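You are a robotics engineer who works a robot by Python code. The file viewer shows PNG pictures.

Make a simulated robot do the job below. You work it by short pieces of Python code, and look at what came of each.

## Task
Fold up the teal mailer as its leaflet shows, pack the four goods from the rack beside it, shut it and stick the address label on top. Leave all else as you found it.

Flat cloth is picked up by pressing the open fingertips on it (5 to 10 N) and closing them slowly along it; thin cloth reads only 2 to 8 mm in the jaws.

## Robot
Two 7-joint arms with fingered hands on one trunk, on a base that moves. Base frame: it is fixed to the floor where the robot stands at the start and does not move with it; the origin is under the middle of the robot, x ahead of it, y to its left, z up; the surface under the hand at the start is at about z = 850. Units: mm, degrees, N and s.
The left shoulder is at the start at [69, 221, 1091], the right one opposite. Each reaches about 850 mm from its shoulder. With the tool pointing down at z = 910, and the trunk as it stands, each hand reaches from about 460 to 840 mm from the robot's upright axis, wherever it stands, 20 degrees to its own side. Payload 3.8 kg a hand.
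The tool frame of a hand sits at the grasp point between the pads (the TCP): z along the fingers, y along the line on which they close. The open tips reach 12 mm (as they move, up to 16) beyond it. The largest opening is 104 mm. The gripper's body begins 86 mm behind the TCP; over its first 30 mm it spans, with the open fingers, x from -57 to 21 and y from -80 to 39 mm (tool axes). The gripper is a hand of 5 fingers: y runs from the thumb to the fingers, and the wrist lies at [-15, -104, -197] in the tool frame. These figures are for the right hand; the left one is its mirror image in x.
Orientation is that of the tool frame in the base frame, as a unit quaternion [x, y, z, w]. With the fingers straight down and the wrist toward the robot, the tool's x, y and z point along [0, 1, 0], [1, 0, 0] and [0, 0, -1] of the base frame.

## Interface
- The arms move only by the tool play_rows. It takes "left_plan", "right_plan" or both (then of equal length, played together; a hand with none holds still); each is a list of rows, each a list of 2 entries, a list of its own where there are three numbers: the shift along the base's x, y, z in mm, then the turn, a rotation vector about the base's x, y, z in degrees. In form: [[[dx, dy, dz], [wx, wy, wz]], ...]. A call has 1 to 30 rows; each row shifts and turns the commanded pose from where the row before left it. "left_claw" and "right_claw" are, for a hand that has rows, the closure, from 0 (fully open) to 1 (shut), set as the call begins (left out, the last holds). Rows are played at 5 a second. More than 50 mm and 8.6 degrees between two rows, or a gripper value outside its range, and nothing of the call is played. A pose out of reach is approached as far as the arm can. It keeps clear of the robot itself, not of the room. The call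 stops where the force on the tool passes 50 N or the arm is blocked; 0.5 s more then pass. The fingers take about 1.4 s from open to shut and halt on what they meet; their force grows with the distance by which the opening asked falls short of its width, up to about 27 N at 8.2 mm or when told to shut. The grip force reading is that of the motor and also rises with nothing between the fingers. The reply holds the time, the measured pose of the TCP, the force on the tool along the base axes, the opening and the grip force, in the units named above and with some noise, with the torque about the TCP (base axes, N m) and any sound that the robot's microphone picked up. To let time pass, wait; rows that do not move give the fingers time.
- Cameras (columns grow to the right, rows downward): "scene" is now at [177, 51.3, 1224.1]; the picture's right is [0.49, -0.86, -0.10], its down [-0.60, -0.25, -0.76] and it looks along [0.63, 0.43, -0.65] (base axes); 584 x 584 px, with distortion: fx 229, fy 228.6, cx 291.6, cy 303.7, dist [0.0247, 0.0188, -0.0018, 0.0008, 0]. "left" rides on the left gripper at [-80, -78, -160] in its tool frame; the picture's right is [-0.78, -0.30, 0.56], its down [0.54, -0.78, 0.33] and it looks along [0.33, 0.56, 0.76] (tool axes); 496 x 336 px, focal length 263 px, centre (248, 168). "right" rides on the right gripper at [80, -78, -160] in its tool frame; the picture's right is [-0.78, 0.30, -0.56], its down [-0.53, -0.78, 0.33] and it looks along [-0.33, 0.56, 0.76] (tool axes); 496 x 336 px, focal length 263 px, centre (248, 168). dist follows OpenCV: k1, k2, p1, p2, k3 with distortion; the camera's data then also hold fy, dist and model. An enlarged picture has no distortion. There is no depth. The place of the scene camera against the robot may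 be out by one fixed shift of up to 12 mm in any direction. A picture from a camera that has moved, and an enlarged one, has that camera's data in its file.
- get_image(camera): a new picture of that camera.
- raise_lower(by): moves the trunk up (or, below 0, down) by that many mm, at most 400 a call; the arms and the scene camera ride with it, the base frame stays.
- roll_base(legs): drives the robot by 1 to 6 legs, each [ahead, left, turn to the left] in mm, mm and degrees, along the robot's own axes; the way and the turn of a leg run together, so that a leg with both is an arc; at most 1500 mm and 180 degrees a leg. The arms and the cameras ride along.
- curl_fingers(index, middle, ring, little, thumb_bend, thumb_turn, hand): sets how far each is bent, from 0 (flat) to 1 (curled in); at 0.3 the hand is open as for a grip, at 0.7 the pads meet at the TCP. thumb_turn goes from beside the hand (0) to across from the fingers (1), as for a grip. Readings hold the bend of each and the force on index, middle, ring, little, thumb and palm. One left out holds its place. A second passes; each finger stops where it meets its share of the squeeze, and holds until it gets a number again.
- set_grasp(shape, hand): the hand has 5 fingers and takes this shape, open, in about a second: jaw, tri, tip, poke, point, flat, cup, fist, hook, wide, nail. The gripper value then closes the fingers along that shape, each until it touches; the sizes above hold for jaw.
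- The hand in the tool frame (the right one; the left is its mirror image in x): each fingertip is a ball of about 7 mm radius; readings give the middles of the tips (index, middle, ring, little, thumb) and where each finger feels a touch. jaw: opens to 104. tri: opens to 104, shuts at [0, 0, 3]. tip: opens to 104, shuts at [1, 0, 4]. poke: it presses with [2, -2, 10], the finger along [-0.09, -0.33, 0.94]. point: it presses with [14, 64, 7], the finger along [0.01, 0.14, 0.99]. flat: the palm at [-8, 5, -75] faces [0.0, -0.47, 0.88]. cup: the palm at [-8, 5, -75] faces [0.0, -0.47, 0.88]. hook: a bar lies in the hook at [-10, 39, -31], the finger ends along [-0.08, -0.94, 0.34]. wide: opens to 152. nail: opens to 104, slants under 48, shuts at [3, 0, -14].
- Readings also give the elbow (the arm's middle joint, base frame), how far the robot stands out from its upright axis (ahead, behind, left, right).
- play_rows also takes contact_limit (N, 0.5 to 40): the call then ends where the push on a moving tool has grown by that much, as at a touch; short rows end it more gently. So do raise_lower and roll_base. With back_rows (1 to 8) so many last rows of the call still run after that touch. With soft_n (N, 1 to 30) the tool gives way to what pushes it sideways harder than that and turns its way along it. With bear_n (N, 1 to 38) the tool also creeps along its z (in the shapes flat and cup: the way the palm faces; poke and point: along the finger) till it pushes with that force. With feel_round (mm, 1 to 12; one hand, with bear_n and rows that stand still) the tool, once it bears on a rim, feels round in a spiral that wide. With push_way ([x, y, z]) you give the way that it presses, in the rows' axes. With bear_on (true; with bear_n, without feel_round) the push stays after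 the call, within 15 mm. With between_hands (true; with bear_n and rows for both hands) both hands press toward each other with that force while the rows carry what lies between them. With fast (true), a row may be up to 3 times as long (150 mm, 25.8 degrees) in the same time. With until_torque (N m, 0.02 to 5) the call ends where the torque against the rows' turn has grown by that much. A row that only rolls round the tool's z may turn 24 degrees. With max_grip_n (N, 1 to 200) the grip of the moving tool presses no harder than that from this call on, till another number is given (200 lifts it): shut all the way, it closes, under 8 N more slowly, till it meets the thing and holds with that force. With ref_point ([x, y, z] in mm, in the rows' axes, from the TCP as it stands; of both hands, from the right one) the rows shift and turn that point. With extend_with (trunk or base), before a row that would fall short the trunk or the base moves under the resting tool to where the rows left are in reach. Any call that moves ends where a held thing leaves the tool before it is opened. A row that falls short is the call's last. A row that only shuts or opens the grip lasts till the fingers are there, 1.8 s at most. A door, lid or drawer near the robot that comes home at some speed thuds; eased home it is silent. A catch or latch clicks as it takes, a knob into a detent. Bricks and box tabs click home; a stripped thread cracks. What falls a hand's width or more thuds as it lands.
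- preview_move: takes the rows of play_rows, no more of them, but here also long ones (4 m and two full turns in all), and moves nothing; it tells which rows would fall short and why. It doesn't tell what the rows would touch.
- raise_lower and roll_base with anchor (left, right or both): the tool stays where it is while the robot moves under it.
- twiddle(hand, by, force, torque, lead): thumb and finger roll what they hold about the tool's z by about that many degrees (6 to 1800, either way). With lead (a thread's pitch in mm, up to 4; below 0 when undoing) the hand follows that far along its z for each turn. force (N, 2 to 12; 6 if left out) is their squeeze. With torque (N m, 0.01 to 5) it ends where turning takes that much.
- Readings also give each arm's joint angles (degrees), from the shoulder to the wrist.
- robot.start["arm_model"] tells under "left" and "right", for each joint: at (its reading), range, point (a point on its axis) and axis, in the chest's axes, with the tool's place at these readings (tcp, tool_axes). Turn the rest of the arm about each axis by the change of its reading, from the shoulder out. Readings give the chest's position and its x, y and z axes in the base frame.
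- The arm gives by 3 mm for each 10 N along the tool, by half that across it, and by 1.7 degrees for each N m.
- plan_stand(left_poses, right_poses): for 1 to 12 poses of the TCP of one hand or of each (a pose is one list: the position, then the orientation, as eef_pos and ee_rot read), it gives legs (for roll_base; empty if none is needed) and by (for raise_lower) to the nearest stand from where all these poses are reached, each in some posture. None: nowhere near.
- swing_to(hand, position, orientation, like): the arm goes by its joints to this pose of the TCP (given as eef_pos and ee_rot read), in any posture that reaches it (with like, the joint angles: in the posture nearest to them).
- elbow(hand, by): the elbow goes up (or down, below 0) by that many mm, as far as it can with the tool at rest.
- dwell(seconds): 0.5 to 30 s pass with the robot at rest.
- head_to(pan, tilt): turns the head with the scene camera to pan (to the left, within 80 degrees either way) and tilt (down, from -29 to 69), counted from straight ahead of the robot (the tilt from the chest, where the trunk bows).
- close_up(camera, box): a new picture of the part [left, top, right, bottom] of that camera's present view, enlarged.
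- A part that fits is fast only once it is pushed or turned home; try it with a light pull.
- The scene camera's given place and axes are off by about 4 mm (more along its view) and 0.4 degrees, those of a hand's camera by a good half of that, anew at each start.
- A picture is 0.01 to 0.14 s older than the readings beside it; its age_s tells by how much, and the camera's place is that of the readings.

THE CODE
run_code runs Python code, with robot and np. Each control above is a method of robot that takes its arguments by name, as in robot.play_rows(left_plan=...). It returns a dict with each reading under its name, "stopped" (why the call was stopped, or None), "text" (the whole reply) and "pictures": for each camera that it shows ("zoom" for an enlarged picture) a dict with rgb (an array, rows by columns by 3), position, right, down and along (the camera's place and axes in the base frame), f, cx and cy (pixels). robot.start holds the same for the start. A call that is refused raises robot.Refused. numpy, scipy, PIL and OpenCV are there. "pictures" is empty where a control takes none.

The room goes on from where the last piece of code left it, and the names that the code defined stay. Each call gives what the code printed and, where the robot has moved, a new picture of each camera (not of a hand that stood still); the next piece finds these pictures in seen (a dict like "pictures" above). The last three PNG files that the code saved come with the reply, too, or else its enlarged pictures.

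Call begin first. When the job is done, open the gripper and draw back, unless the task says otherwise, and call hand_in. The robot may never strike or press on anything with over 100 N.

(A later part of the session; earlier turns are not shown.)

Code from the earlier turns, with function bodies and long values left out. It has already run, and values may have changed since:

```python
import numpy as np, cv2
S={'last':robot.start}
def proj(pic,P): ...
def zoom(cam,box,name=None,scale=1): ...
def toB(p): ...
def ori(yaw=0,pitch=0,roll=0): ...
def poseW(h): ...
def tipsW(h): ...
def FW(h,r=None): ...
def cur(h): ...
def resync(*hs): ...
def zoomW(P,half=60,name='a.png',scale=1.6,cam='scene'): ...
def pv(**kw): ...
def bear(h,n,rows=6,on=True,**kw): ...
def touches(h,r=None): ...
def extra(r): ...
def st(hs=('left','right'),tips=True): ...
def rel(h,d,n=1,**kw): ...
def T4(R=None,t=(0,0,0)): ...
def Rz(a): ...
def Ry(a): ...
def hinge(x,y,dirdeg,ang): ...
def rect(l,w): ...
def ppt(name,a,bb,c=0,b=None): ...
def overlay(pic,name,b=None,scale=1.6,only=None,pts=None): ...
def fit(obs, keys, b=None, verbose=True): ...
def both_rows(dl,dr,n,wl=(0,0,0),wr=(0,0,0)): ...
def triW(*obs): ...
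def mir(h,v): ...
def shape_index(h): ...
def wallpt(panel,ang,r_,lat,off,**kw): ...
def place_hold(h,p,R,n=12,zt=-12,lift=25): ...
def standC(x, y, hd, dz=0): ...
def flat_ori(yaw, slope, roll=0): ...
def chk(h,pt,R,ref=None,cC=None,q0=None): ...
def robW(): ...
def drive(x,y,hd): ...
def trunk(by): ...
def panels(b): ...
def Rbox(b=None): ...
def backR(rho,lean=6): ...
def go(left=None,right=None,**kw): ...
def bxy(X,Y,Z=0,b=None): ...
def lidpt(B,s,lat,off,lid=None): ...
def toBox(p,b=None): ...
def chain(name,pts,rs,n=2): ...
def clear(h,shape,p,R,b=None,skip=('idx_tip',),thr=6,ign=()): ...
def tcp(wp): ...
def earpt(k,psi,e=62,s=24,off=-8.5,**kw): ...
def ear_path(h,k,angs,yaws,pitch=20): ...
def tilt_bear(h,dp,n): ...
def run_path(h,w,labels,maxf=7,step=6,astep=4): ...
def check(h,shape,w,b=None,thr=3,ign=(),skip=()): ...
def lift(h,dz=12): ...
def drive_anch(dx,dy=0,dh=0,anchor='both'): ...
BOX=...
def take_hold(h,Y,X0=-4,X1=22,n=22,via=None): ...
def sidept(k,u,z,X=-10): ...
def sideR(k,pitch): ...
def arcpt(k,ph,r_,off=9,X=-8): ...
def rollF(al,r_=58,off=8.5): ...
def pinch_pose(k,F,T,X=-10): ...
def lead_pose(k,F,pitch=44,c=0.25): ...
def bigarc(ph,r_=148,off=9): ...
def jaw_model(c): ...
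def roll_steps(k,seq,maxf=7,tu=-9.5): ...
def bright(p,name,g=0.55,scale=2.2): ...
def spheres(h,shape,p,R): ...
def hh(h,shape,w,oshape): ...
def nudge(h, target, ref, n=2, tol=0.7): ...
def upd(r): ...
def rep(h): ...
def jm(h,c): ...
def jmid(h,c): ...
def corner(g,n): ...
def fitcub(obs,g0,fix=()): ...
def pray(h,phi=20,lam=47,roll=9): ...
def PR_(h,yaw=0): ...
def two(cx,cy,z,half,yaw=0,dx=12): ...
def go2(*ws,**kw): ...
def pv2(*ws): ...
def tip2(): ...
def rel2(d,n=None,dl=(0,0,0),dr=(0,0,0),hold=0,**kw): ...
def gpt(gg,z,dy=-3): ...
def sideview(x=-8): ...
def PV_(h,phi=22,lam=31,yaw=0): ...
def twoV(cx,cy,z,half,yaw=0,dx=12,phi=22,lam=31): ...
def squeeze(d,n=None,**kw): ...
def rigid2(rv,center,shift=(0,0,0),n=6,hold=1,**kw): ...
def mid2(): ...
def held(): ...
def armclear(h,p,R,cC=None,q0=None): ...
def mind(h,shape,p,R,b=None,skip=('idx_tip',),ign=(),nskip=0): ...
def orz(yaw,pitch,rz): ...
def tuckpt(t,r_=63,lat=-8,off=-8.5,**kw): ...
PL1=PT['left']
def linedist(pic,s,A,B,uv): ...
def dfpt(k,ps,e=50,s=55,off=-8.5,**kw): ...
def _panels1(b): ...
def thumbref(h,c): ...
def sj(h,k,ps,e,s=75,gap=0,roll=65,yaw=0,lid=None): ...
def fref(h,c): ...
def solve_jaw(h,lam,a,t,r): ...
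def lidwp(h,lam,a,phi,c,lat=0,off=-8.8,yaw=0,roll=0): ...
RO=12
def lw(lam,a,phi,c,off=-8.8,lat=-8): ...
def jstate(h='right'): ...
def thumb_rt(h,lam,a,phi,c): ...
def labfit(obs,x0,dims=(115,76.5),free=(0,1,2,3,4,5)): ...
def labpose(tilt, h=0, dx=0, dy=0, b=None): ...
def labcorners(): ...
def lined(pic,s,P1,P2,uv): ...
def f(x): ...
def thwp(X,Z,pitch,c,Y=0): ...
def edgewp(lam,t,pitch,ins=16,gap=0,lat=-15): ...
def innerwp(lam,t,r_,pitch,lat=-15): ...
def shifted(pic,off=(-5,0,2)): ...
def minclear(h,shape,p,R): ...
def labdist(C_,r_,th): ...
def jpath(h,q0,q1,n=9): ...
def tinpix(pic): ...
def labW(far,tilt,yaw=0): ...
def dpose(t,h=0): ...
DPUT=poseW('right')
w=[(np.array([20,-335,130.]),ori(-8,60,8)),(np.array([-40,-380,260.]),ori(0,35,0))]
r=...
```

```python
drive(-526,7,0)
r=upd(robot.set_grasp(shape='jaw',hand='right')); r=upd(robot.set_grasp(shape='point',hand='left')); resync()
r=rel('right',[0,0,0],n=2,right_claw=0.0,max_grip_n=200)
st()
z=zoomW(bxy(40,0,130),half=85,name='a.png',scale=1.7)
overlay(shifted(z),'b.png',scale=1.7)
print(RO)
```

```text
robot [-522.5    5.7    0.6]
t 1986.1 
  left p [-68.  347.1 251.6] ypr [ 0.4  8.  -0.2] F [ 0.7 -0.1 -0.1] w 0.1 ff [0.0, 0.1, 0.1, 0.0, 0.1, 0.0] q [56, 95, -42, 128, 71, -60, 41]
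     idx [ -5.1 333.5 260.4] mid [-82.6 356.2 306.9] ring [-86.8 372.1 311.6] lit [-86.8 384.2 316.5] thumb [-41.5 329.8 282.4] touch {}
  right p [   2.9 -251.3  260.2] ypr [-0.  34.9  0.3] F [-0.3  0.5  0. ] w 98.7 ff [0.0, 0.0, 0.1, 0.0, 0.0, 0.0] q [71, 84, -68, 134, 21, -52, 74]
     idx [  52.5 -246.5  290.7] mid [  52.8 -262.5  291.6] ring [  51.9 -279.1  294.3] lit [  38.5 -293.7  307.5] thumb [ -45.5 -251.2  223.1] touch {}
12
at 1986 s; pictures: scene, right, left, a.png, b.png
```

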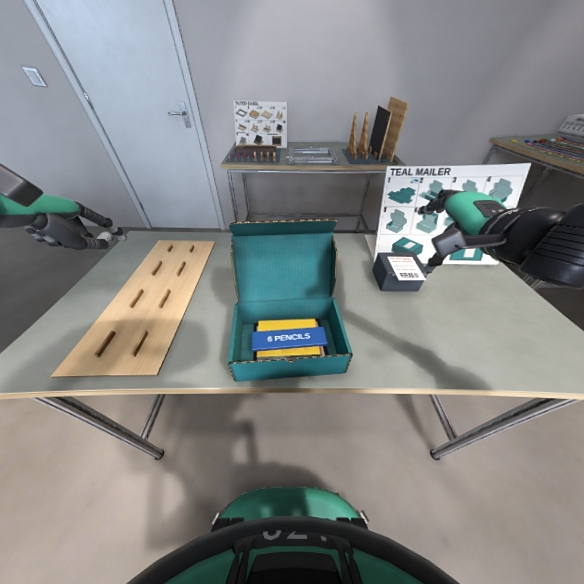

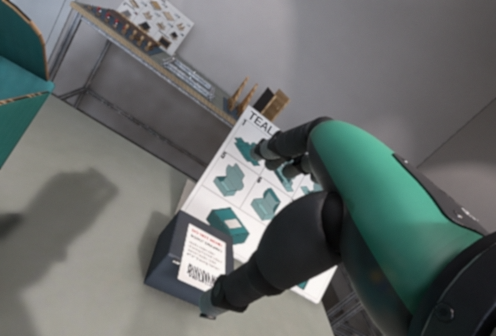

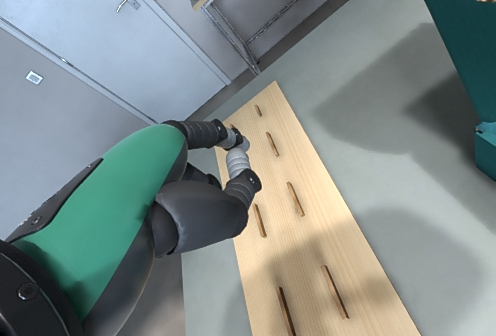

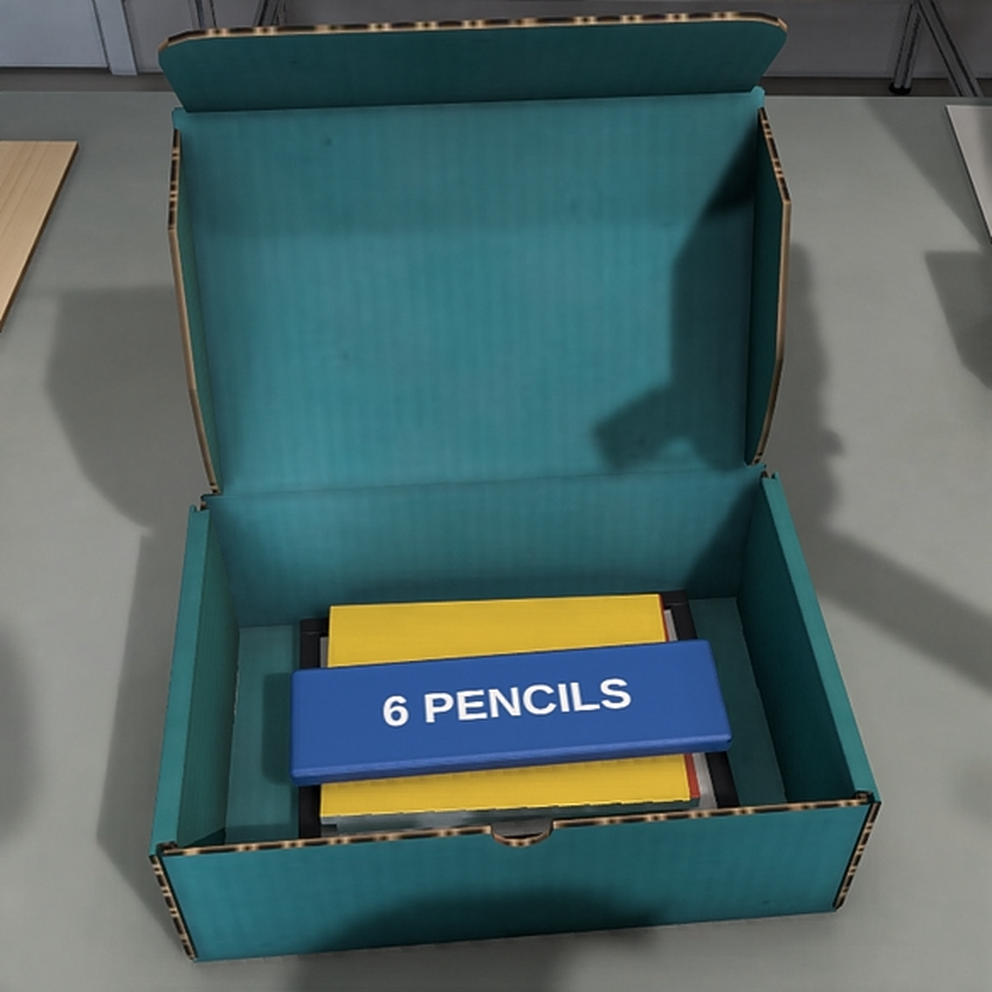

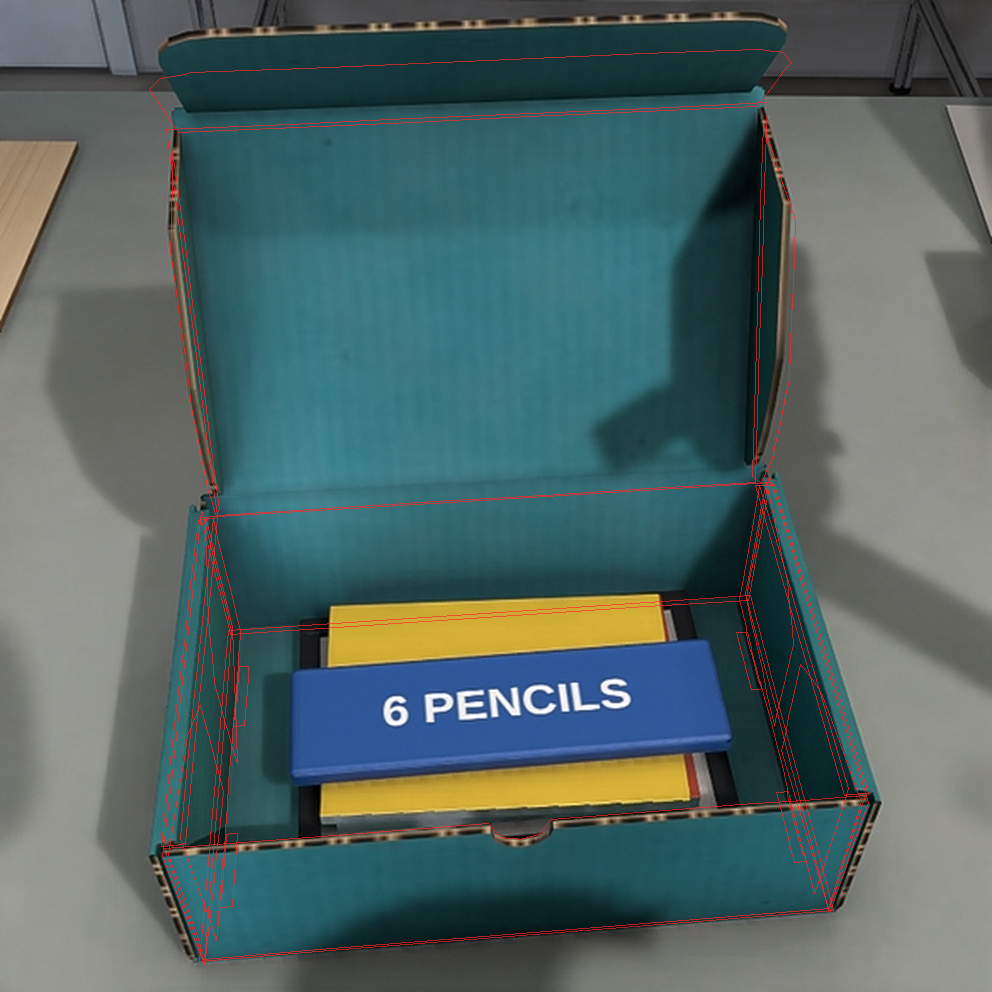

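```python
Pn=panels(BOX); print(Pn['lid'][1],Pn['tuck'][1],Pn['DL'][1])
for k,pt in [('lid',(160.5,120)),('lid',(160.5,-120))]: print(k,pt,proj(shifted(z),toB(ppt(k,*pt,1.5)))[0]*1.7)
pr=robot.get_image(camera='right')['pictures']['right']
overlay(pr,'c.png',scale=2)
for lam in (-26,):
    for tk in (60,70):
        b={**BOX,'lid':lam,'tuck':tk}
        for a,phi in [(19,-2),(12,-2),(12,15),(10,25),(19,25)]:
            P,R,ref=lw(lam,a,phi,0,off=-14); p=P-R.apply(ref)
            print(tk,a,phi,toBox(p).round(),clear('right','j0',p,R,b=b,thr=10,skip=()),chk('right',p,R,q0=S['last']['right_joint angles']))
```

```text
[(0, -117), (160.5, -117), (160.5, 117), (0, 117)] [(0, -113), (60, -111), (72, -105), (77, -94), (77, 94), (72, 105), (60, 111), (0, 113)] [(0, -2), (22, -8), (45, -27), (71, -68), (71, -127), (0, -152)]
lid (160.5, 120) [158.8 129.9]
lid (160.5, -120) [775.  102.5]
60 19 -2 [ 98.   2. 211.] ['lit-lid:-6', 'palm-tuck:-11'] [82, 27, -71, 98, 55, -79, 66] e=0 elbow [-222. -319.  327.] wrist [-75. -35. 405.]
60 12 -2 [101.   2. 218.] ['lit_tip-lid:-2', 'palm-tuck:-5'] [83, 27, -71, 97, 56, -79, 66] e=0 elbow [-220. -317.  330.] wrist [-72. -34. 411.]
60 12 15 [101.   2. 200.] ['lit-lid:-5', 'mid-tuck:-11'] [78, 33, -75, 110, 33, -71, 76] e=0 elbow [-238. -344.  305.] wrist [-124.  -39.  356.]
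60 10 25 [104.   2. 192.] ['lit_tip-lid:-6', 'idx-tuck:-8'] [72, 34, -77, 114, 17, -68, 81] e=0 elbow [-249. -351.  284.] wrist [-145.  -41.  320.]
60 19 25 [101.   2. 184.] ['idx-lid:-7', 'mid-tuck:-8'] [71, 35, -77, 114, 16, -68, 81] e=0 elbow [-251. -353.  279.] wrist [-149.  -41.  312.]
70 19 -2 [ 98.   2. 211.] ['lit-lid:-6', 'lit-tuck:-4'] [82, 27, -71, 98, 55, -79, 66] e=0 elbow [-222. -319.  327.] wrist [-75. -35. 405.]
70 12 -2 [101.   2. 218.] ['lit_tip-lid:-2', 'lit-tuck:-2'] [83, 27, -71, 97, 56, -79, 66] e=0 elbow [-220. -317.  330.] wrist [-72. -34. 411.]
70 12 15 [101.   2. 200.] ['lit-lid:-5', 'palm-tuck:-12'] [78, 33, -75, 110, 33, -71, 76] e=0 elbow [-238. -344.  305.] wrist [-124.  -39.  356.]
70 10 25 [104.   2. 192.] ['lit_tip-lid:-6', 'mid-tuck:-11'] [72, 34, -77, 114, 17, -68, 81] e=0 elbow [-249. -351.  284.] wrist [-145.  -41.  320.]
70 19 25 [101.   2. 184.] ['idx-lid:-7', 'idx-tuck:-9'] [71, 35, -77, 114, 16, -68, 81] e=0 elbow [-251. -353.  279.] wrist [-149.  -41.  312.]
at 1986 s; pictures: c.png
```

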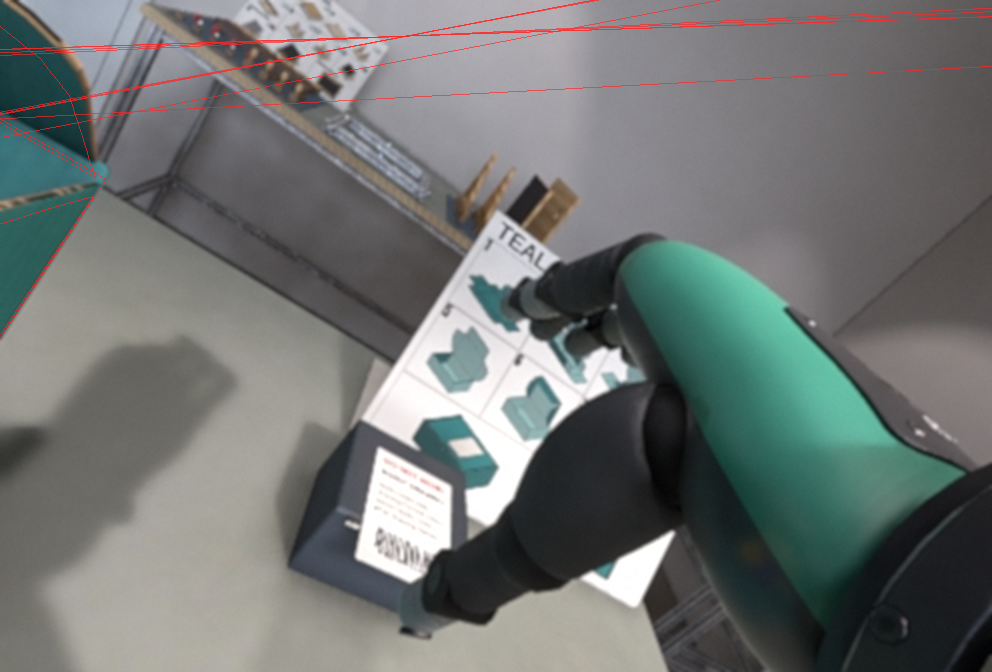

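```python
BOX['lid']=-24; BOX['tuck']=62
for a,phi,off in [(19,-12,-18),(14,-12,-18),(14,-18,-18),(19,-20,-18),(19,-25,-18),(10,-8,-20),(8,-2,-22)]:
    P,R,ref=lw(-24,a,phi,0,off=off); p=P-R.apply(ref)
    print(a,phi,off,toBox(p).round(),clear('right','j0',p,R,thr=14,skip=()),chk('right',p,R,q0=S['last']['right_joint angles']))
for lam,a,phi in [(-15,14,-12),(-5,17,-6),(10,19,-2),(20,20,0),(30,22,1),(40,26,2),(47,30,3),(54,35,4)]:
    P,R,ref=lw(lam,a,phi,0); p=P-R.apply(ref)
    print(lam,a,phi,toBox(p).round(),clear('right','j0',p,R,b={**BOX,'lid':lam},thr=8,skip=()),chk('right',p,R,q0=S['last']['right_joint angles']))
```

```text
19 -12 -18 [100.   2. 222.] ['lit-lid:2', 'lit-tuck:3'] [84, 22, -68, 87, 64, -85, 60] e=0 elbow [-212. -294.  335.] wrist [-38. -31. 430.]
14 -12 -18 [102.   2. 227.] ['lit-lid:4', 'lit-tuck:4'] [85, 22, -67, 86, 64, -85, 60] e=0 elbow [-211. -293.  337.] wrist [-36. -31. 434.]
14 -18 -18 [104.   2. 233.] ['lit-lid:6', 'lit-tuck:6'] [85, 18, -65, 79, 68, -90, 56] e=0 elbow [-206. -274.  341.] wrist [-12. -29. 445.]
19 -20 -18 [103.   2. 230.] ['lit-lid:5', 'lit-tuck:6'] [85, 17, -65, 77, 69, -91, 55] e=0 elbow [-205. -269.  340.] wrist [ -6. -28. 444.]
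19 -25 -18 [105.   2. 234.] ['lit-lid:7', 'th-tuck:6'] [86, 13, -63, 69, 70, -95, 52] e=0 elbow [-201. -250.  344.] wrist [ 15. -26. 451.]
10 -8 -20 [104.   2. 226.] ['lit_tip-lid:6', 'lit-tuck:6'] [84, 24, -69, 90, 61, -83, 61] e=0 elbow [-214. -301.  336.] wrist [-48. -32. 428.]
8 -2 -22 [105.   2. 221.] ['lit-lid:7', 'lit-tuck:7'] [83, 26, -71, 96, 56, -79, 65] e=0 elbow [-219. -314.  331.] wrist [-67. -34. 414.]
-15 14 -12 [ 72.   2. 240.] ['lit_tip-lid:-2', 'lit_tip-tuck:-1'] [86, 25, -68, 94, 66, -88, 64] e=0 elbow [-215. -308.  343.] wrist [-66. -34. 447.]
-5 17 -6 [ 45.   2. 237.] ['lit_tip-lid:-1', 'lit-tuck:-1'] [85, 30, -70, 106, 62, -86, 71] e=0 elbow [-226. -333.  341.] wrist [-114.  -38.  436.]
10 19 -2 [  7.   2. 231.] ['mid_tip-lid:0', 'lit-tuck:2'] [84, 35, -71, 118, 57, -86, 78] e=0 elbow [-236. -352.  337.] wrist [-165.  -43.  425.]
20 20 0 [-17.   2. 223.] ['mid_tip-lid:0', 'lit-tuck:5'] [83, 37, -72, 125, 54, -87, 82] e=0 elbow [-242. -361.  332.] wrist [-196.  -46.  413.]
30 22 1 [-39.   2. 212.] ['mid_tip-lid:0'] [81, 38, -73, 130, 51, -88, 85] e=0 elbow [-247. -367.  325.] wrist [-221.  -48.  400.]
40 26 2 [-57.   2. 195.] ['mid_tip-lid:0'] [78, 39, -74, 134, 46, -89, 88] e=0 elbow [-253. -372.  313.] wrist [-242.  -50.  381.]
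47 30 3 [-67.   2. 181.] ['mid_tip-lid:0'] [76, 40, -76, 137, 42, -89, 89] e=0 elbow [-257. -374.  302.] wrist [-255.  -51.  365.]
54 35 4 [-74.   2. 165.] ['mid_tip-lid:0'] [73, 40, -77, 138, 37, -89, 90] e=0 elbow [-263. -376.  289.] wrist [-265.  -52.  347.]
at 1986 s; pictures: none, as the robot has not moved
```

```python
P,R,ref=lw(-24,17,-14,0,off=-20); pE=P-R.apply(ref)
w=[(np.array([0,-200,350.]),ori(3,5)),(pE+[0,0,115],R),(pE+[0,0,50],R),(pE,R)]
check('right','j0',w,thr=8)
if pv(right=w):
    r=go(right=w[:2],step=30); r=go(right=w[2:],step=10); st('right')
z=zoomW(bxy(60,0,170),half=85,name='a.png',scale=1.5)
```

```text
CHK 40 {'mid_tip-lid': (3.0, 37), 'mid_tip-tuck': (4.0, 37), 'lit_tip-lid': (4.0, 38), 'lit_tip-tuck': (4.0, 38), 'lit-lid': (5.0, 39), 'lit-tuck': (6.0, 39)}
PV 13 rows: every row is in reach
t 1992.0 
  right p [ 21.5  30.9 226.3] ypr [  5.1 -13.8  12.1] F [-0.   0.4 -0.1] w 98.7 ff [0.1, 0.0, 0.1, 0.1, 0.0, 0.0] q [88, 22, -70, 84, 68, -85, 60]
     idx [ 76.7  41.3 210.2] mid [ 78.2  25.6 207.3] ring [ 80.3   8.9 206.4] lit [ 82.2  -9.1 221.9] thumb [-38.1  26.2 238.3] touch {}
at 1992 s; pictures: scene, right, a.png
```

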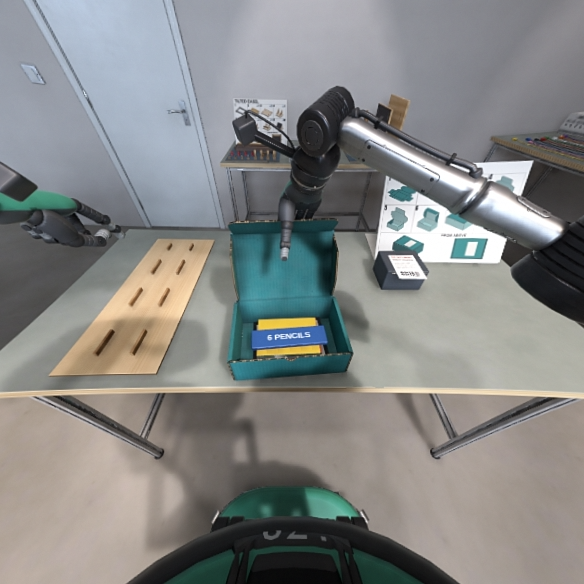

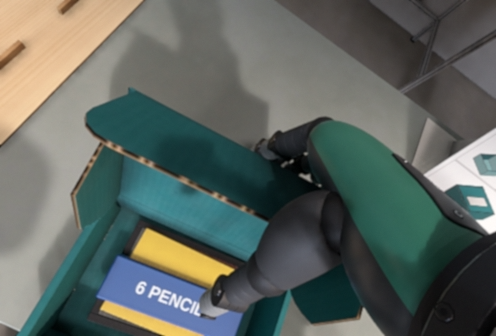

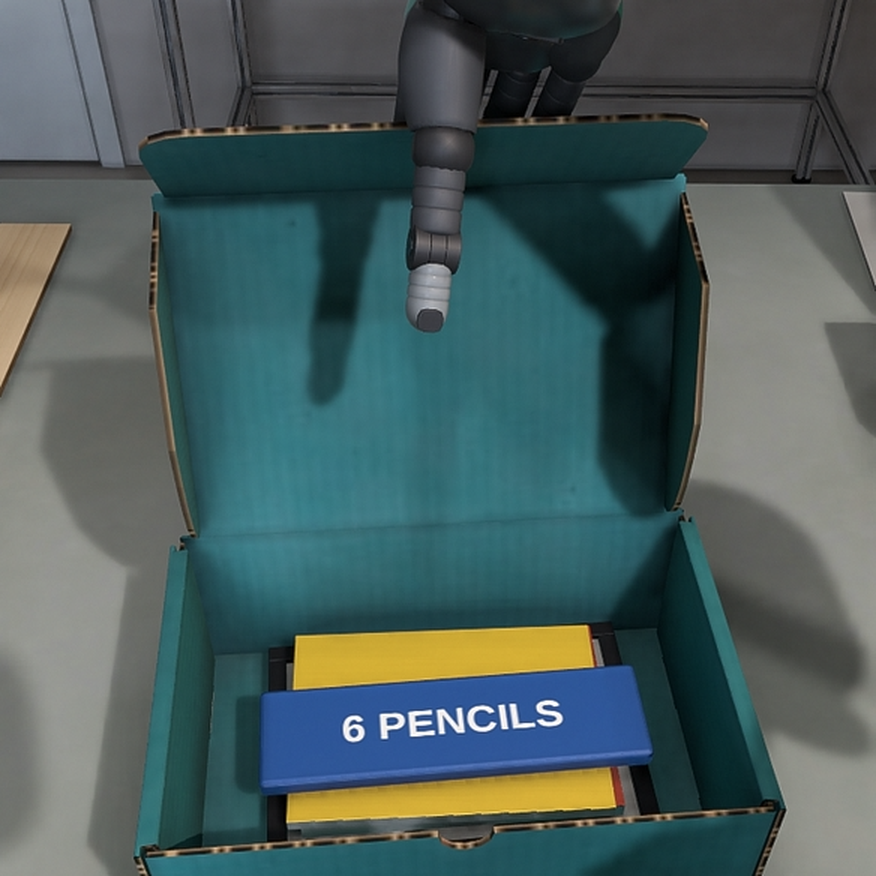

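```python
L_=[(-20,18,-14),(-12,19,-11),(-4,19,-7),(4,19,-4),(12,19,-2),(20,20,0)]
w=[lw(l,a,f,0) for l,a,f in L_]
if pv(right=w):
    run_path('right',w,[l[0] for l in L_],maxf=4,step=6,astep=3)
jstate()
z=zoomW(bxy(20,0,120),half=85,name='a.png',scale=1.7)
```

```text
PV 6 rows: every row is in reach
-20 [-0.5 -0.5 -0.4] [0.3, 0.0, 0.0, 0.0, 0.1, 0.1] {} | [ 1.5 -0.4 -0.7]
-12 [ 0.2  0.5 -0.3] [0.2, 0.0, 0.1, 0.0, 0.0, 0.0] {} | [-0.6  0.3  0.2]
-4 [ 0.4  0.1 -0.2] [0.5, 0.0, 0.0, 0.0, 0.0, 0.1] {'idx': [87.0, 10.0, 243.0]} | [-0.1 -0.4 -0.2]
4 [-0.4 -0.   1.1] [0.8, 0.0, 0.1, 0.0, 0.1, 0.0] {'idx': [67.0, 8.0, 240.0]} | [-0.5 -1.  -0.1]
12 [0.5 0.4 1.3] [0.9, 0.0, 0.1, 0.0, 0.1, 0.1] {'idx': [50.0, 7.0, 240.0]} | [-0.3  0.  -0.3]
20 [ 0.2  1.  -0.1] [0.2, 0.2, 0.0, 0.0, 0.1, 0.1] {} | [-0.6 -0.5  0.7]
lam 20.6 a 19 t 80.9 r 106 thumb [-80.   4. 220.] tip [-50.  -0. 217.] F [ 0.2  1.  -0.1] [0.2, 0.2, 0.0, 0.0, 0.1, 0.1] | L [-0.6 -0.5  0.7] 0.0 q [84, 36, -72, 125, 55, -88, 83]
at 2000 s; pictures: scene, right, a.png
```

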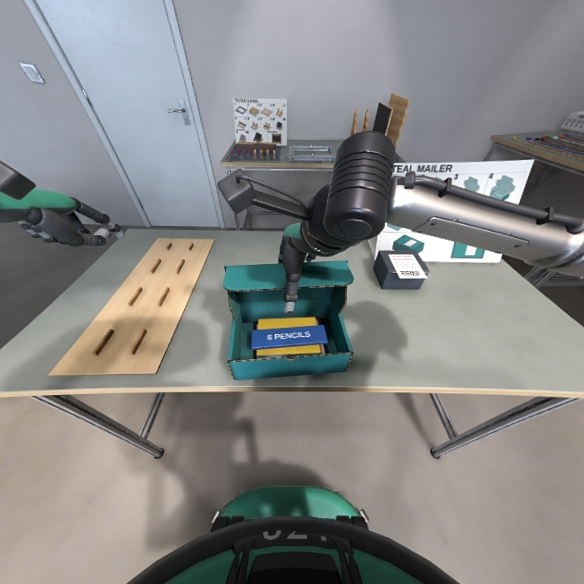

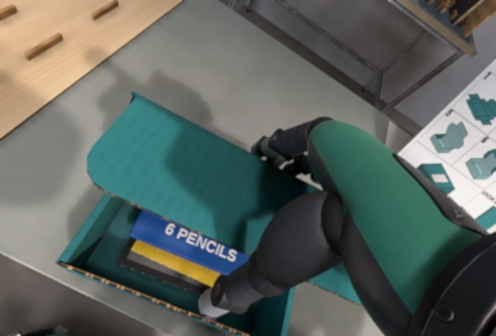

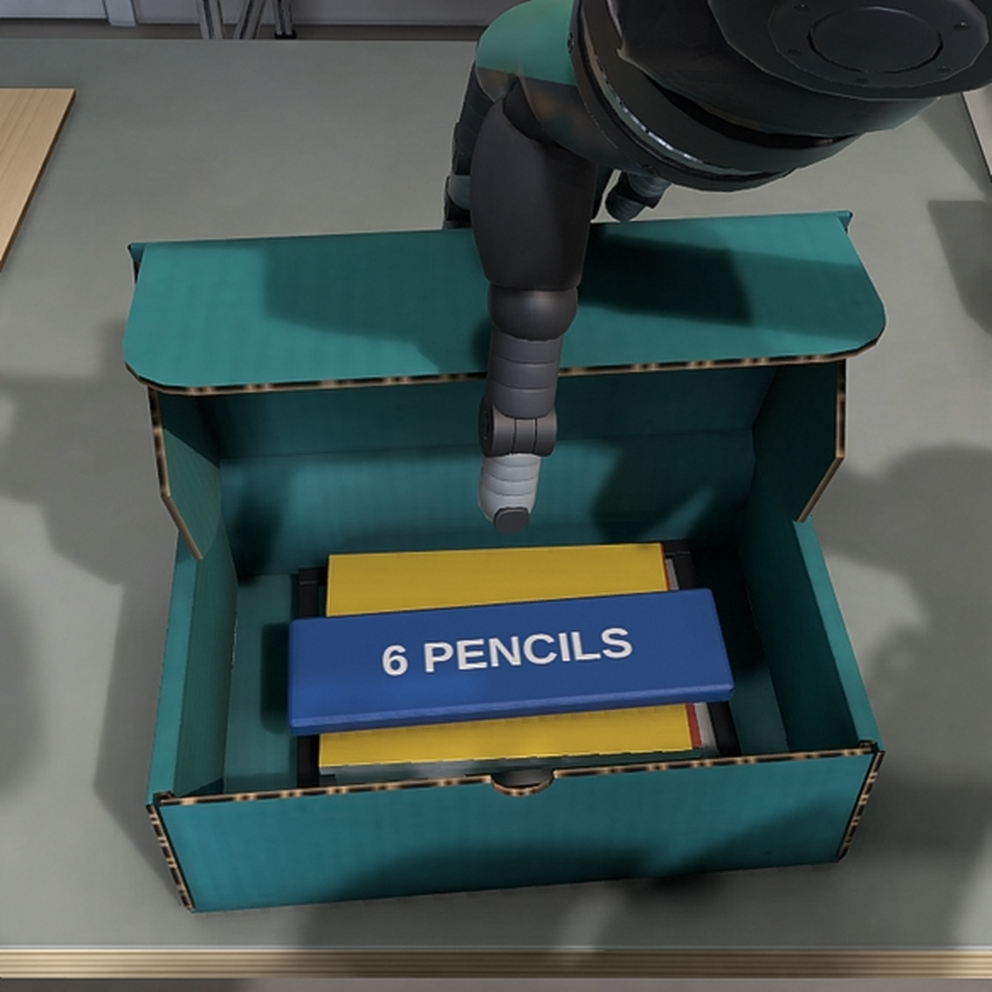

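```python
L_=[(25,21,0),(30,22,1),(35,24,1),(40,26,2)]
w=[lw(l,a,f,0) for l,a,f in L_]
if pv(right=w):
    run_path('right',w,[l[0] for l in L_],maxf=3,step=5,astep=3)
lam,t=jstate()
z=zoomW(bxy(0,0,100),half=85,name='a.png',scale=1.7)
overlay(shifted(z),'b.png',b={**BOX,'lid':lam,'tuck':65},scale=1.7)
```

```text
PV 4 rows: every row is in reach
25 [0.8 1.  0.5] [0.0, 0.7, 0.3, 0.0, 0.1, 0.0] {'mid': [26.0, -6.0, 210.0]} | [-0.2 -0.9  0.2]
30 [ 1.4  0.5 -0.3] [0.0, 1.1, 0.0, 0.1, 0.0, 0.1] {'mid': [14.0, -9.0, 204.0]} | [0.  0.  0.2]
35 [0.1 1.  1.2] [0.0, 1.1, 0.1, 0.0, 0.0, 0.1] {'mid': [5.0, -7.0, 197.0]} | [0.  0.1 0.1]
40 [0.6 0.1 1.3] [0.0, 1.2, 0.1, 0.0, 0.0, 0.0] {'mid': [-4.0, -8.0, 188.0]} | [-0.3 -0.4 -0.8]
lam 39.7 a 24 t 64.6 r 99 thumb [-118.    3.  190.] tip [-95.  -0. 187.] F [0.6 0.1 1.3] [0.0, 1.2, 0.1, 0.0, 0.0, 0.0] | L [-0.3 -0.4 -0.8] 0.0 q [80, 39, -75, 135, 47, -89, 89]
at 2004 s; pictures: scene, right, a.png, b.png
```

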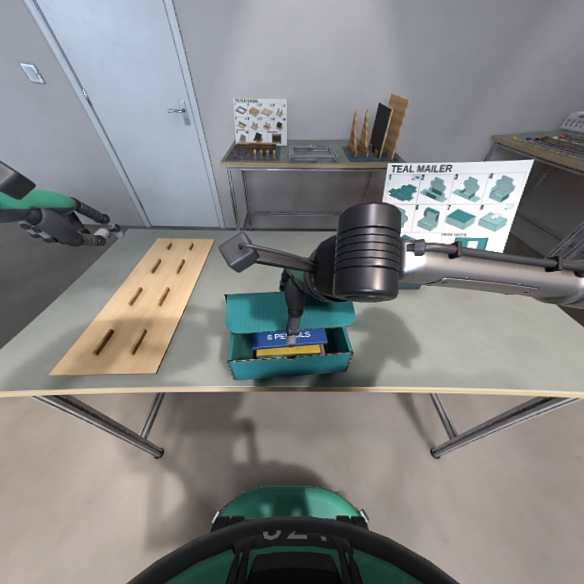

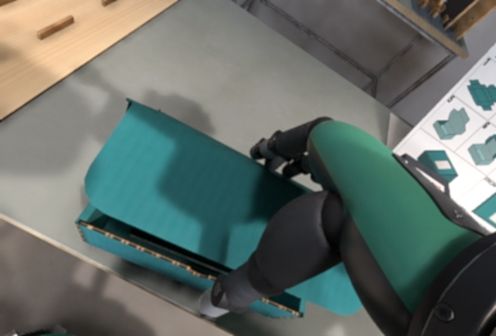

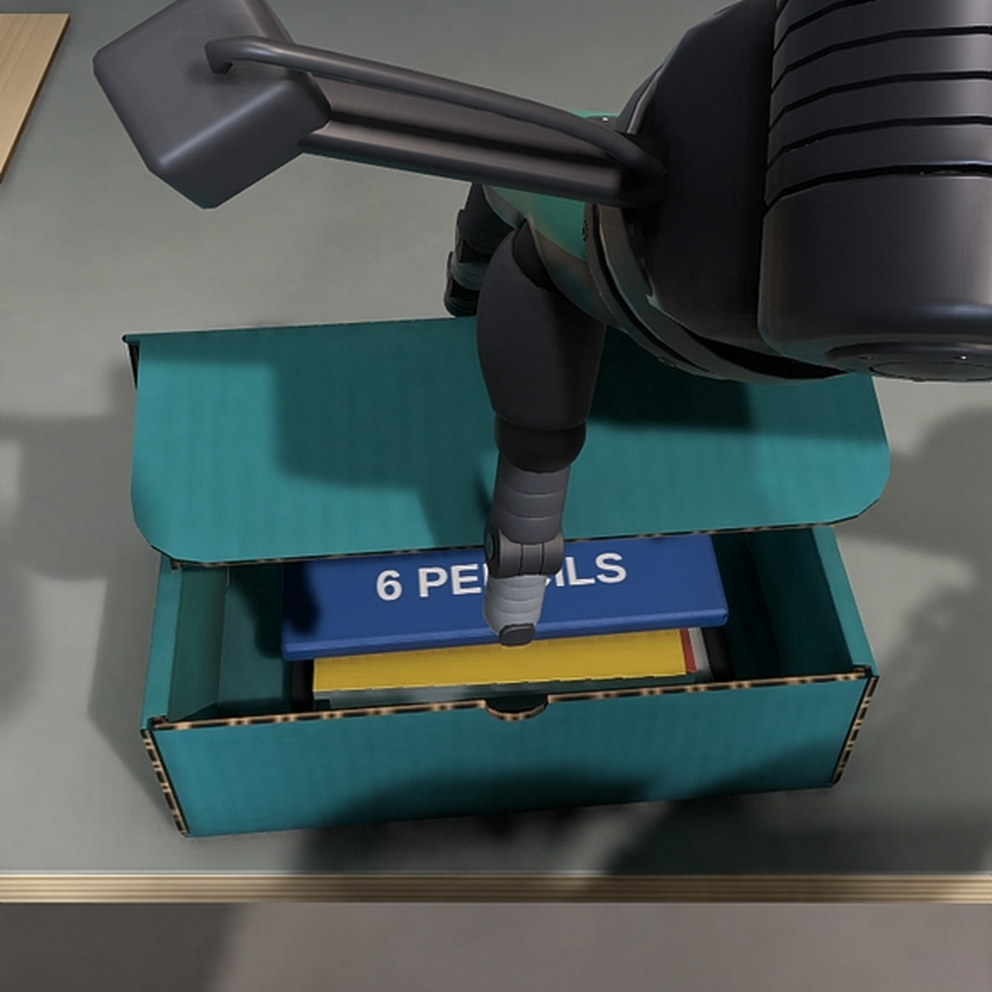

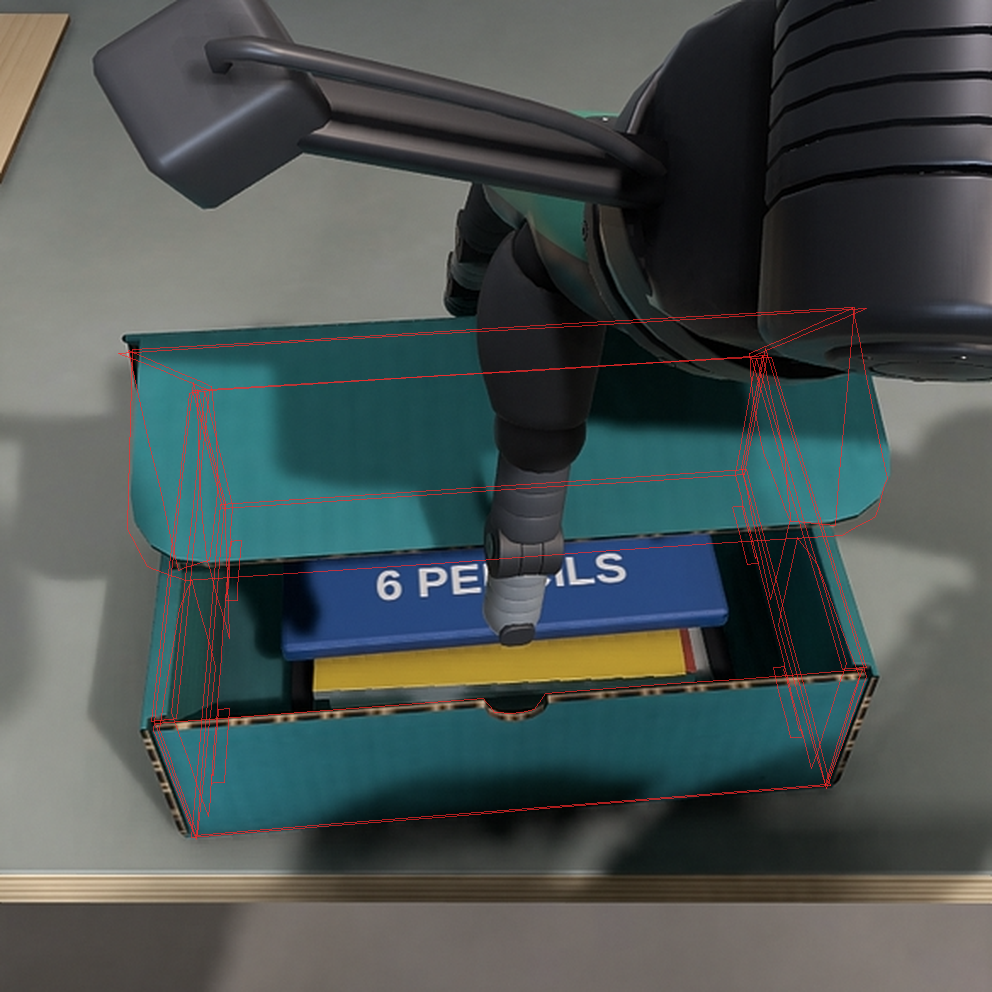

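```python
L_=[(44,28,2.5),(47,30,3),(51,33,3.5),(54,35,4)]
w=[lw(l,a,f,0) for l,a,f in L_]
if pv(right=w):
    run_path('right',w,[l[0] for l in L_],maxf=3,step=5,astep=3)
lam,t=jstate(); BOX['lid']=lam; BOX['tuck']=63
RBk=Rbox()*ori(-101,22)
wl=[(bxy(100,290,200),Rbox()*ori(-55,15),PL1),(bxy(118,150,125),RBk,PL1),(bxy(118,5,100),RBk,PL1),(bxy(103,5,60),RBk,PL1)]
check('left','point',wl,thr=12); pv(left=wl)
for wp in wl: print(chk('left',wp[0],wp[1],ref=wp[2],q0=S['last']['left_joint angles']))
```

```text
PV 4 rows: every row is in reach
44 [ 0.7 -0.3  1.4] [0.1, 1.4, 0.0, 0.1, 0.0, 0.1] {'mid': [-10.0, -8.0, 179.0]} | [-0.  -0.2  0.2]
47 [ 0.1 -0.   1. ] [0.0, 1.1, 0.1, 0.1, 0.0, 0.0] {'mid': [-12.0, -7.0, 172.0]} | [-0.1  0.4  0.4]
51 [ 1.7 -1.   0.4] [0.1, 1.1, 0.0, 0.0, 0.1, 0.1] {'mid': [-16.0, -9.0, 166.0]} | [ 0.4  0.2 -0.2]
54 [-0.9 -0.3  1.3] [0.1, 1.2, 0.1, 0.0, 0.0, 0.0] {'mid': [-19.0, -5.0, 159.0]} | [ 0.   0.3 -1. ]
lam 54.0 a 34 t 53.3 r 89 thumb [-135.    5.  158.] tip [-121.   -0.  153.] F [-0.9 -0.3  1.3] [0.1, 1.2, 0.1, 0.0, 0.0, 0.0] | L [ 0.   0.3 -1. ] 0.0 q [77, 40, -80, 139, 39, -88, 93]
CHK 42 {}
PV 18 rows: every row is in reach
[42, 85, -38, 96, 126, -54, -55] e=0 elbow [-450.  519.  349.] wrist [-121.  498.  347.]
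[66, 28, -34, 35, 101, -100, -96] e=0 elbow [-248.  351.  264.] wrist [ 76. 404. 245.]
[63, 16, -38, 40, 99, -87, -88] e=0 elbow [-237.  295.  242.] wrist [ 89. 260. 220.]
[58, 17, -39, 42, 99, -84, -90] e=0 elbow [-250.  299.  222.] wrist [ 75. 258. 180.]
at 2007 s; pictures: scene, right
```

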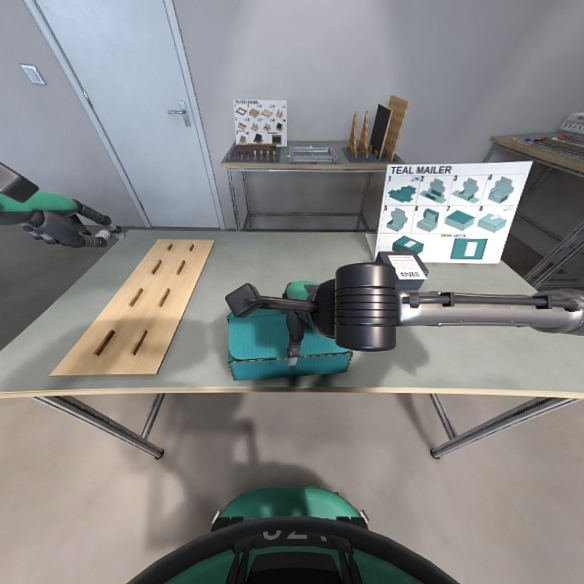

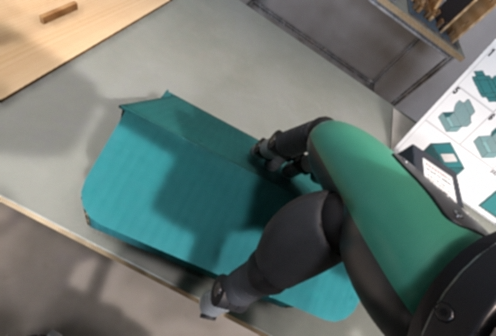

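```python
r=go(left=wl[:3],step=25,astep=6); r=go(left=wl[3:],step=8); st('left')
print(toBox(tipsW('left')[0]))
r=go(left=[(bxy(88,5,60),RBk,PL1)],step=1.5,contact_limit=0.9); rep('left'); print(toBox(tipsW('left')[0])); jstate()
```

```text
t 2013.8 
  left p [42.5 89.5 35.8] ypr [-96.2  22.2   0.2] F [-0.2 -1.1 -0.4] w 0.1 ff [0.1, 0.1, 0.1, 0.0, 0.0, 0.1] q [65, 23, -61, 43, 120, -77, -93]
     idx [22.2 32.6 59.6] mid [ 54.2 116.   85.9] ring [ 70.6 119.4  89.6] lit [ 82.7 119.2  94.5] thumb [23.  73.5 72. ] touch {}
[102.8   4.3  59.6]
[ 0.7 -0.4  1. ] w 0.1 [0.8, 0.1, 0.0, 0.1, 0.1, 0.1] {'idx': [83.0, 6.0, 60.0]} | [ 0.3 -0.7  1.1]
[89.4  6.1 60.8]
lam 53.6 a 33 t 54.3 r 89 thumb [-135.    5.  158.] tip [-120.   -0.  154.] F [ 0.3 -0.7  1.1] [0.0, 1.0, 0.0, 0.1, 0.0, 0.0] | L [ 0.7 -0.4  1. ] 0.8 q [77, 40, -80, 139, 39, -88, 93]
at 2016 s; pictures: scene, right, left
```

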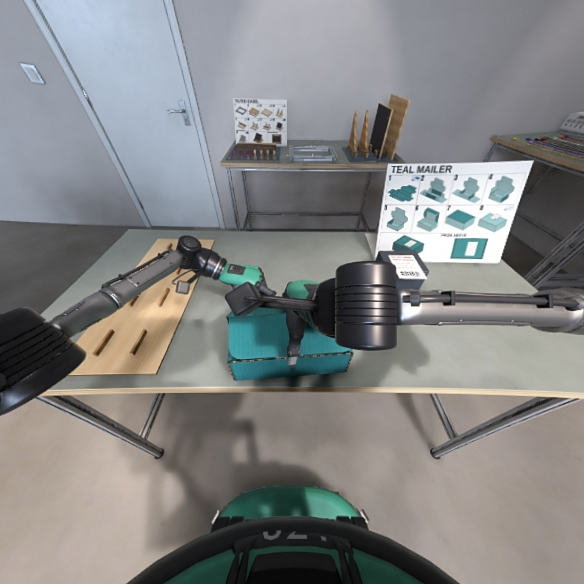

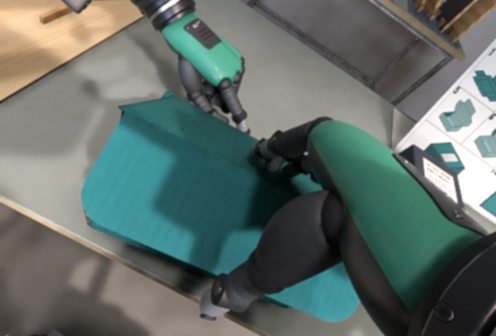

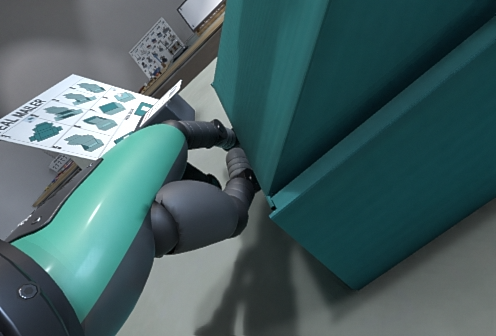

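```python
seq=[(54,36,53,80),(54.5,37,54,71),(55,38,56,62),(55,38,62,54),(55,38,69,53.5),(55,38,76,53),(55.5,38,82,52.5),(56,38,88,52)]
sol=[(l,a,*solve_jaw('right',l,a,t,r_)) for l,a,t,r_ in seq]
print(np.round(sol,2))
if pv(right=[lw(*s) for s in sol]):
    for s in sol:
        r=go(right=[lw(*s)],right_claw=float(s[3]),step=4,astep=2.5,hold=1); jstate()
        if sum(r['right_finger forces'])>9 or r['stopped']: break
z=zoomW(bxy(-40,0,100),half=75,name='a.png',scale=1.5)
```

```text
[[54.  36.   2.6  0.1]
 [54.5 37.   2.2  0.1]
 [55.  38.   2.2  0.2]
 [55.  38.   4.1  0.3]
 [55.  38.   8.2  0.3]
 [55.  38.  12.3  0.3]
 [55.5 38.  16.3  0.4]
 [56.  38.  20.3  0.4]]
PV 8 rows: every row is in reach
lam 53.3 a 35 t 54.6 r 81 thumb [-127.    3.  161.] tip [-120.   -0.  154.] F [0.4 0.2 1.1] [0.1, 0.6, 0.0, 0.0, 0.0, 0.0] | L [ 1.   1.4 -0.2] 1.1 q [77, 40, -79, 137, 41, -88, 92]
lam 54.3 a 37 t 54.6 r 72 thumb [-120.    2.  160.] tip [-121.   -0.  151.] F [0.2 0.3 0.5] [0.0, 0.4, 0.3, 0.0, 0.1, 0.1] | L [ 1.6 -0.  -0.2] 1.8 q [77, 40, -79, 136, 42, -87, 91]
lam 54.4 a 38 t 60.6 r 58 thumb [-105.    5.  159.] tip [-118.   -0.  143.] F [ 1.7 -1.1  0.7] [0.1, 0.6, 0.4, 0.0, 0.0, 0.0] | L [ 1.6  1.2 -0.4] 1.1 q [77, 40, -79, 136, 42, -87, 91]
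lam 55.2 a 36 t 66.1 r 46 thumb [-94.   5. 157.] tip [-116.   -0.  134.] F [0.3 0.2 0.2] [0.0, 0.8, 0.2, 0.1, 0.4, 0.0] | L [ 1.1 -0.6  0. ] 0.8 q [77, 40, -80, 136, 39, -86, 91]
lam 55.0 a 34 t 67.2 r 56 thumb [-101.    3.  152.] tip [-115.   -0.  133.] F [ 0.2 -0.9  1. ] [0.1, 0.5, 0.0, 0.1, 0.2, 0.1] | L [1.2 0.7 0.5] 0.9 q [76, 40, -82, 138, 33, -86, 92]
lam 55.4 a 34 t 78.1 r 45 thumb [-89.   3. 149.] tip [-106.   -0.  120.] F [-0.2 -0.6  1.7] [0.0, 1.0, 0.0, 0.0, 0.9, 0.1] | L [ 1.  -0.5  0.6] 0.8 q [75, 41, -84, 139, 26, -86, 94]
lam 55.0 a 38 t 84.2 r 54 thumb [-91.   3. 139.] tip [-100.   -0.  116.] F [-0.5  0.2  1.4] [0.1, 0.0, 0.0, 0.1, 0.5, 0.0] | L [0.6 0.4 0.2] 0.9 q [75, 41, -88, 140, 19, -86, 95]
lam 56.2 a 36 t 88.1 r 51 thumb [-88.   4. 135.] tip [-96.  -0. 109.] F [-1.9  0.4  1.2] [0.0, 0.0, 0.0, 0.0, 1.8, 0.0] | L [ 1.2 -0.3 -0.2] 1.2 q [74, 41, -90, 141, 12, -86, 96]
at 2025 s; pictures: scene, right, a.png
```

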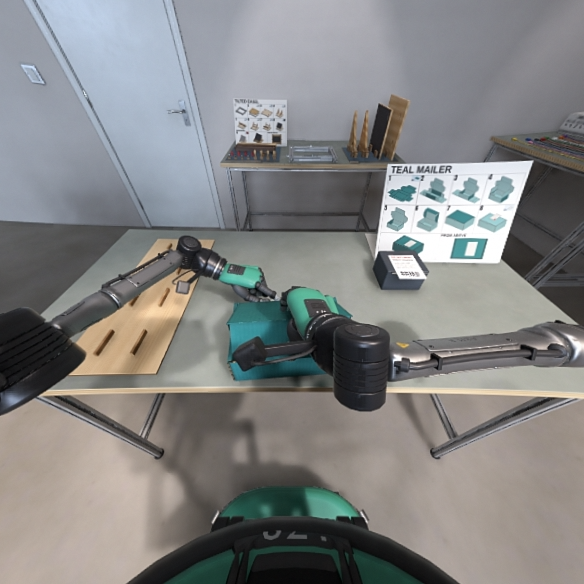

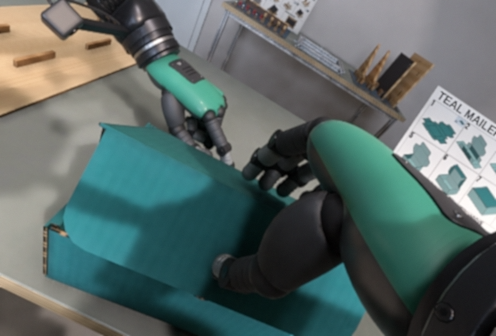

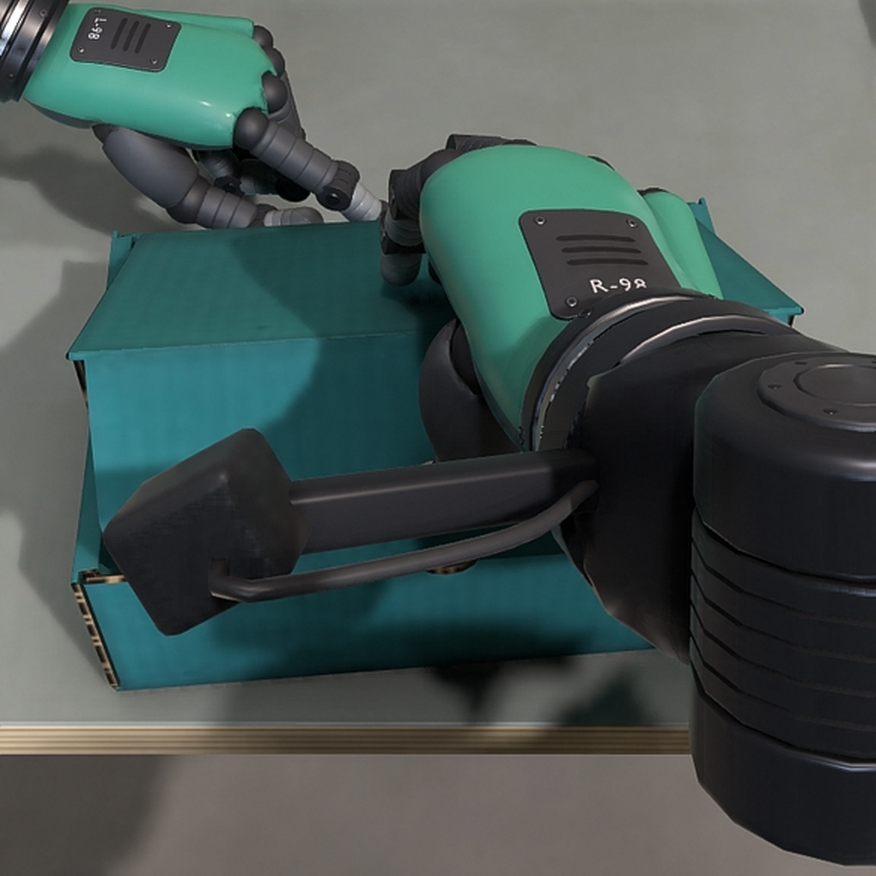

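```python
zr=zoom('right',[20,100,280,300],'c.png',2)
pl=robot.get_image(camera='left')['pictures']['left']
b=fit([(shifted(z),1.5,[('lid',162,120,-1.5,68,357),('lid',162,-120,-1.5,803,311)])],['lid'],{**BOX,'lid':57,'tuck':88})
overlay(zr,'b.png',b={**b,'tuck':88},scale=2,only=('lid','tuck','F'))
overlay(shifted(z),'a.png',b={**b,'tuck':88},scale=1.5,only=('lid','tuck','F'))
```

```text
{'lid': 57.8} res px [-16.   3.   8.  -1.]
at 2025 s; pictures: c.png, b.png, a.png
```

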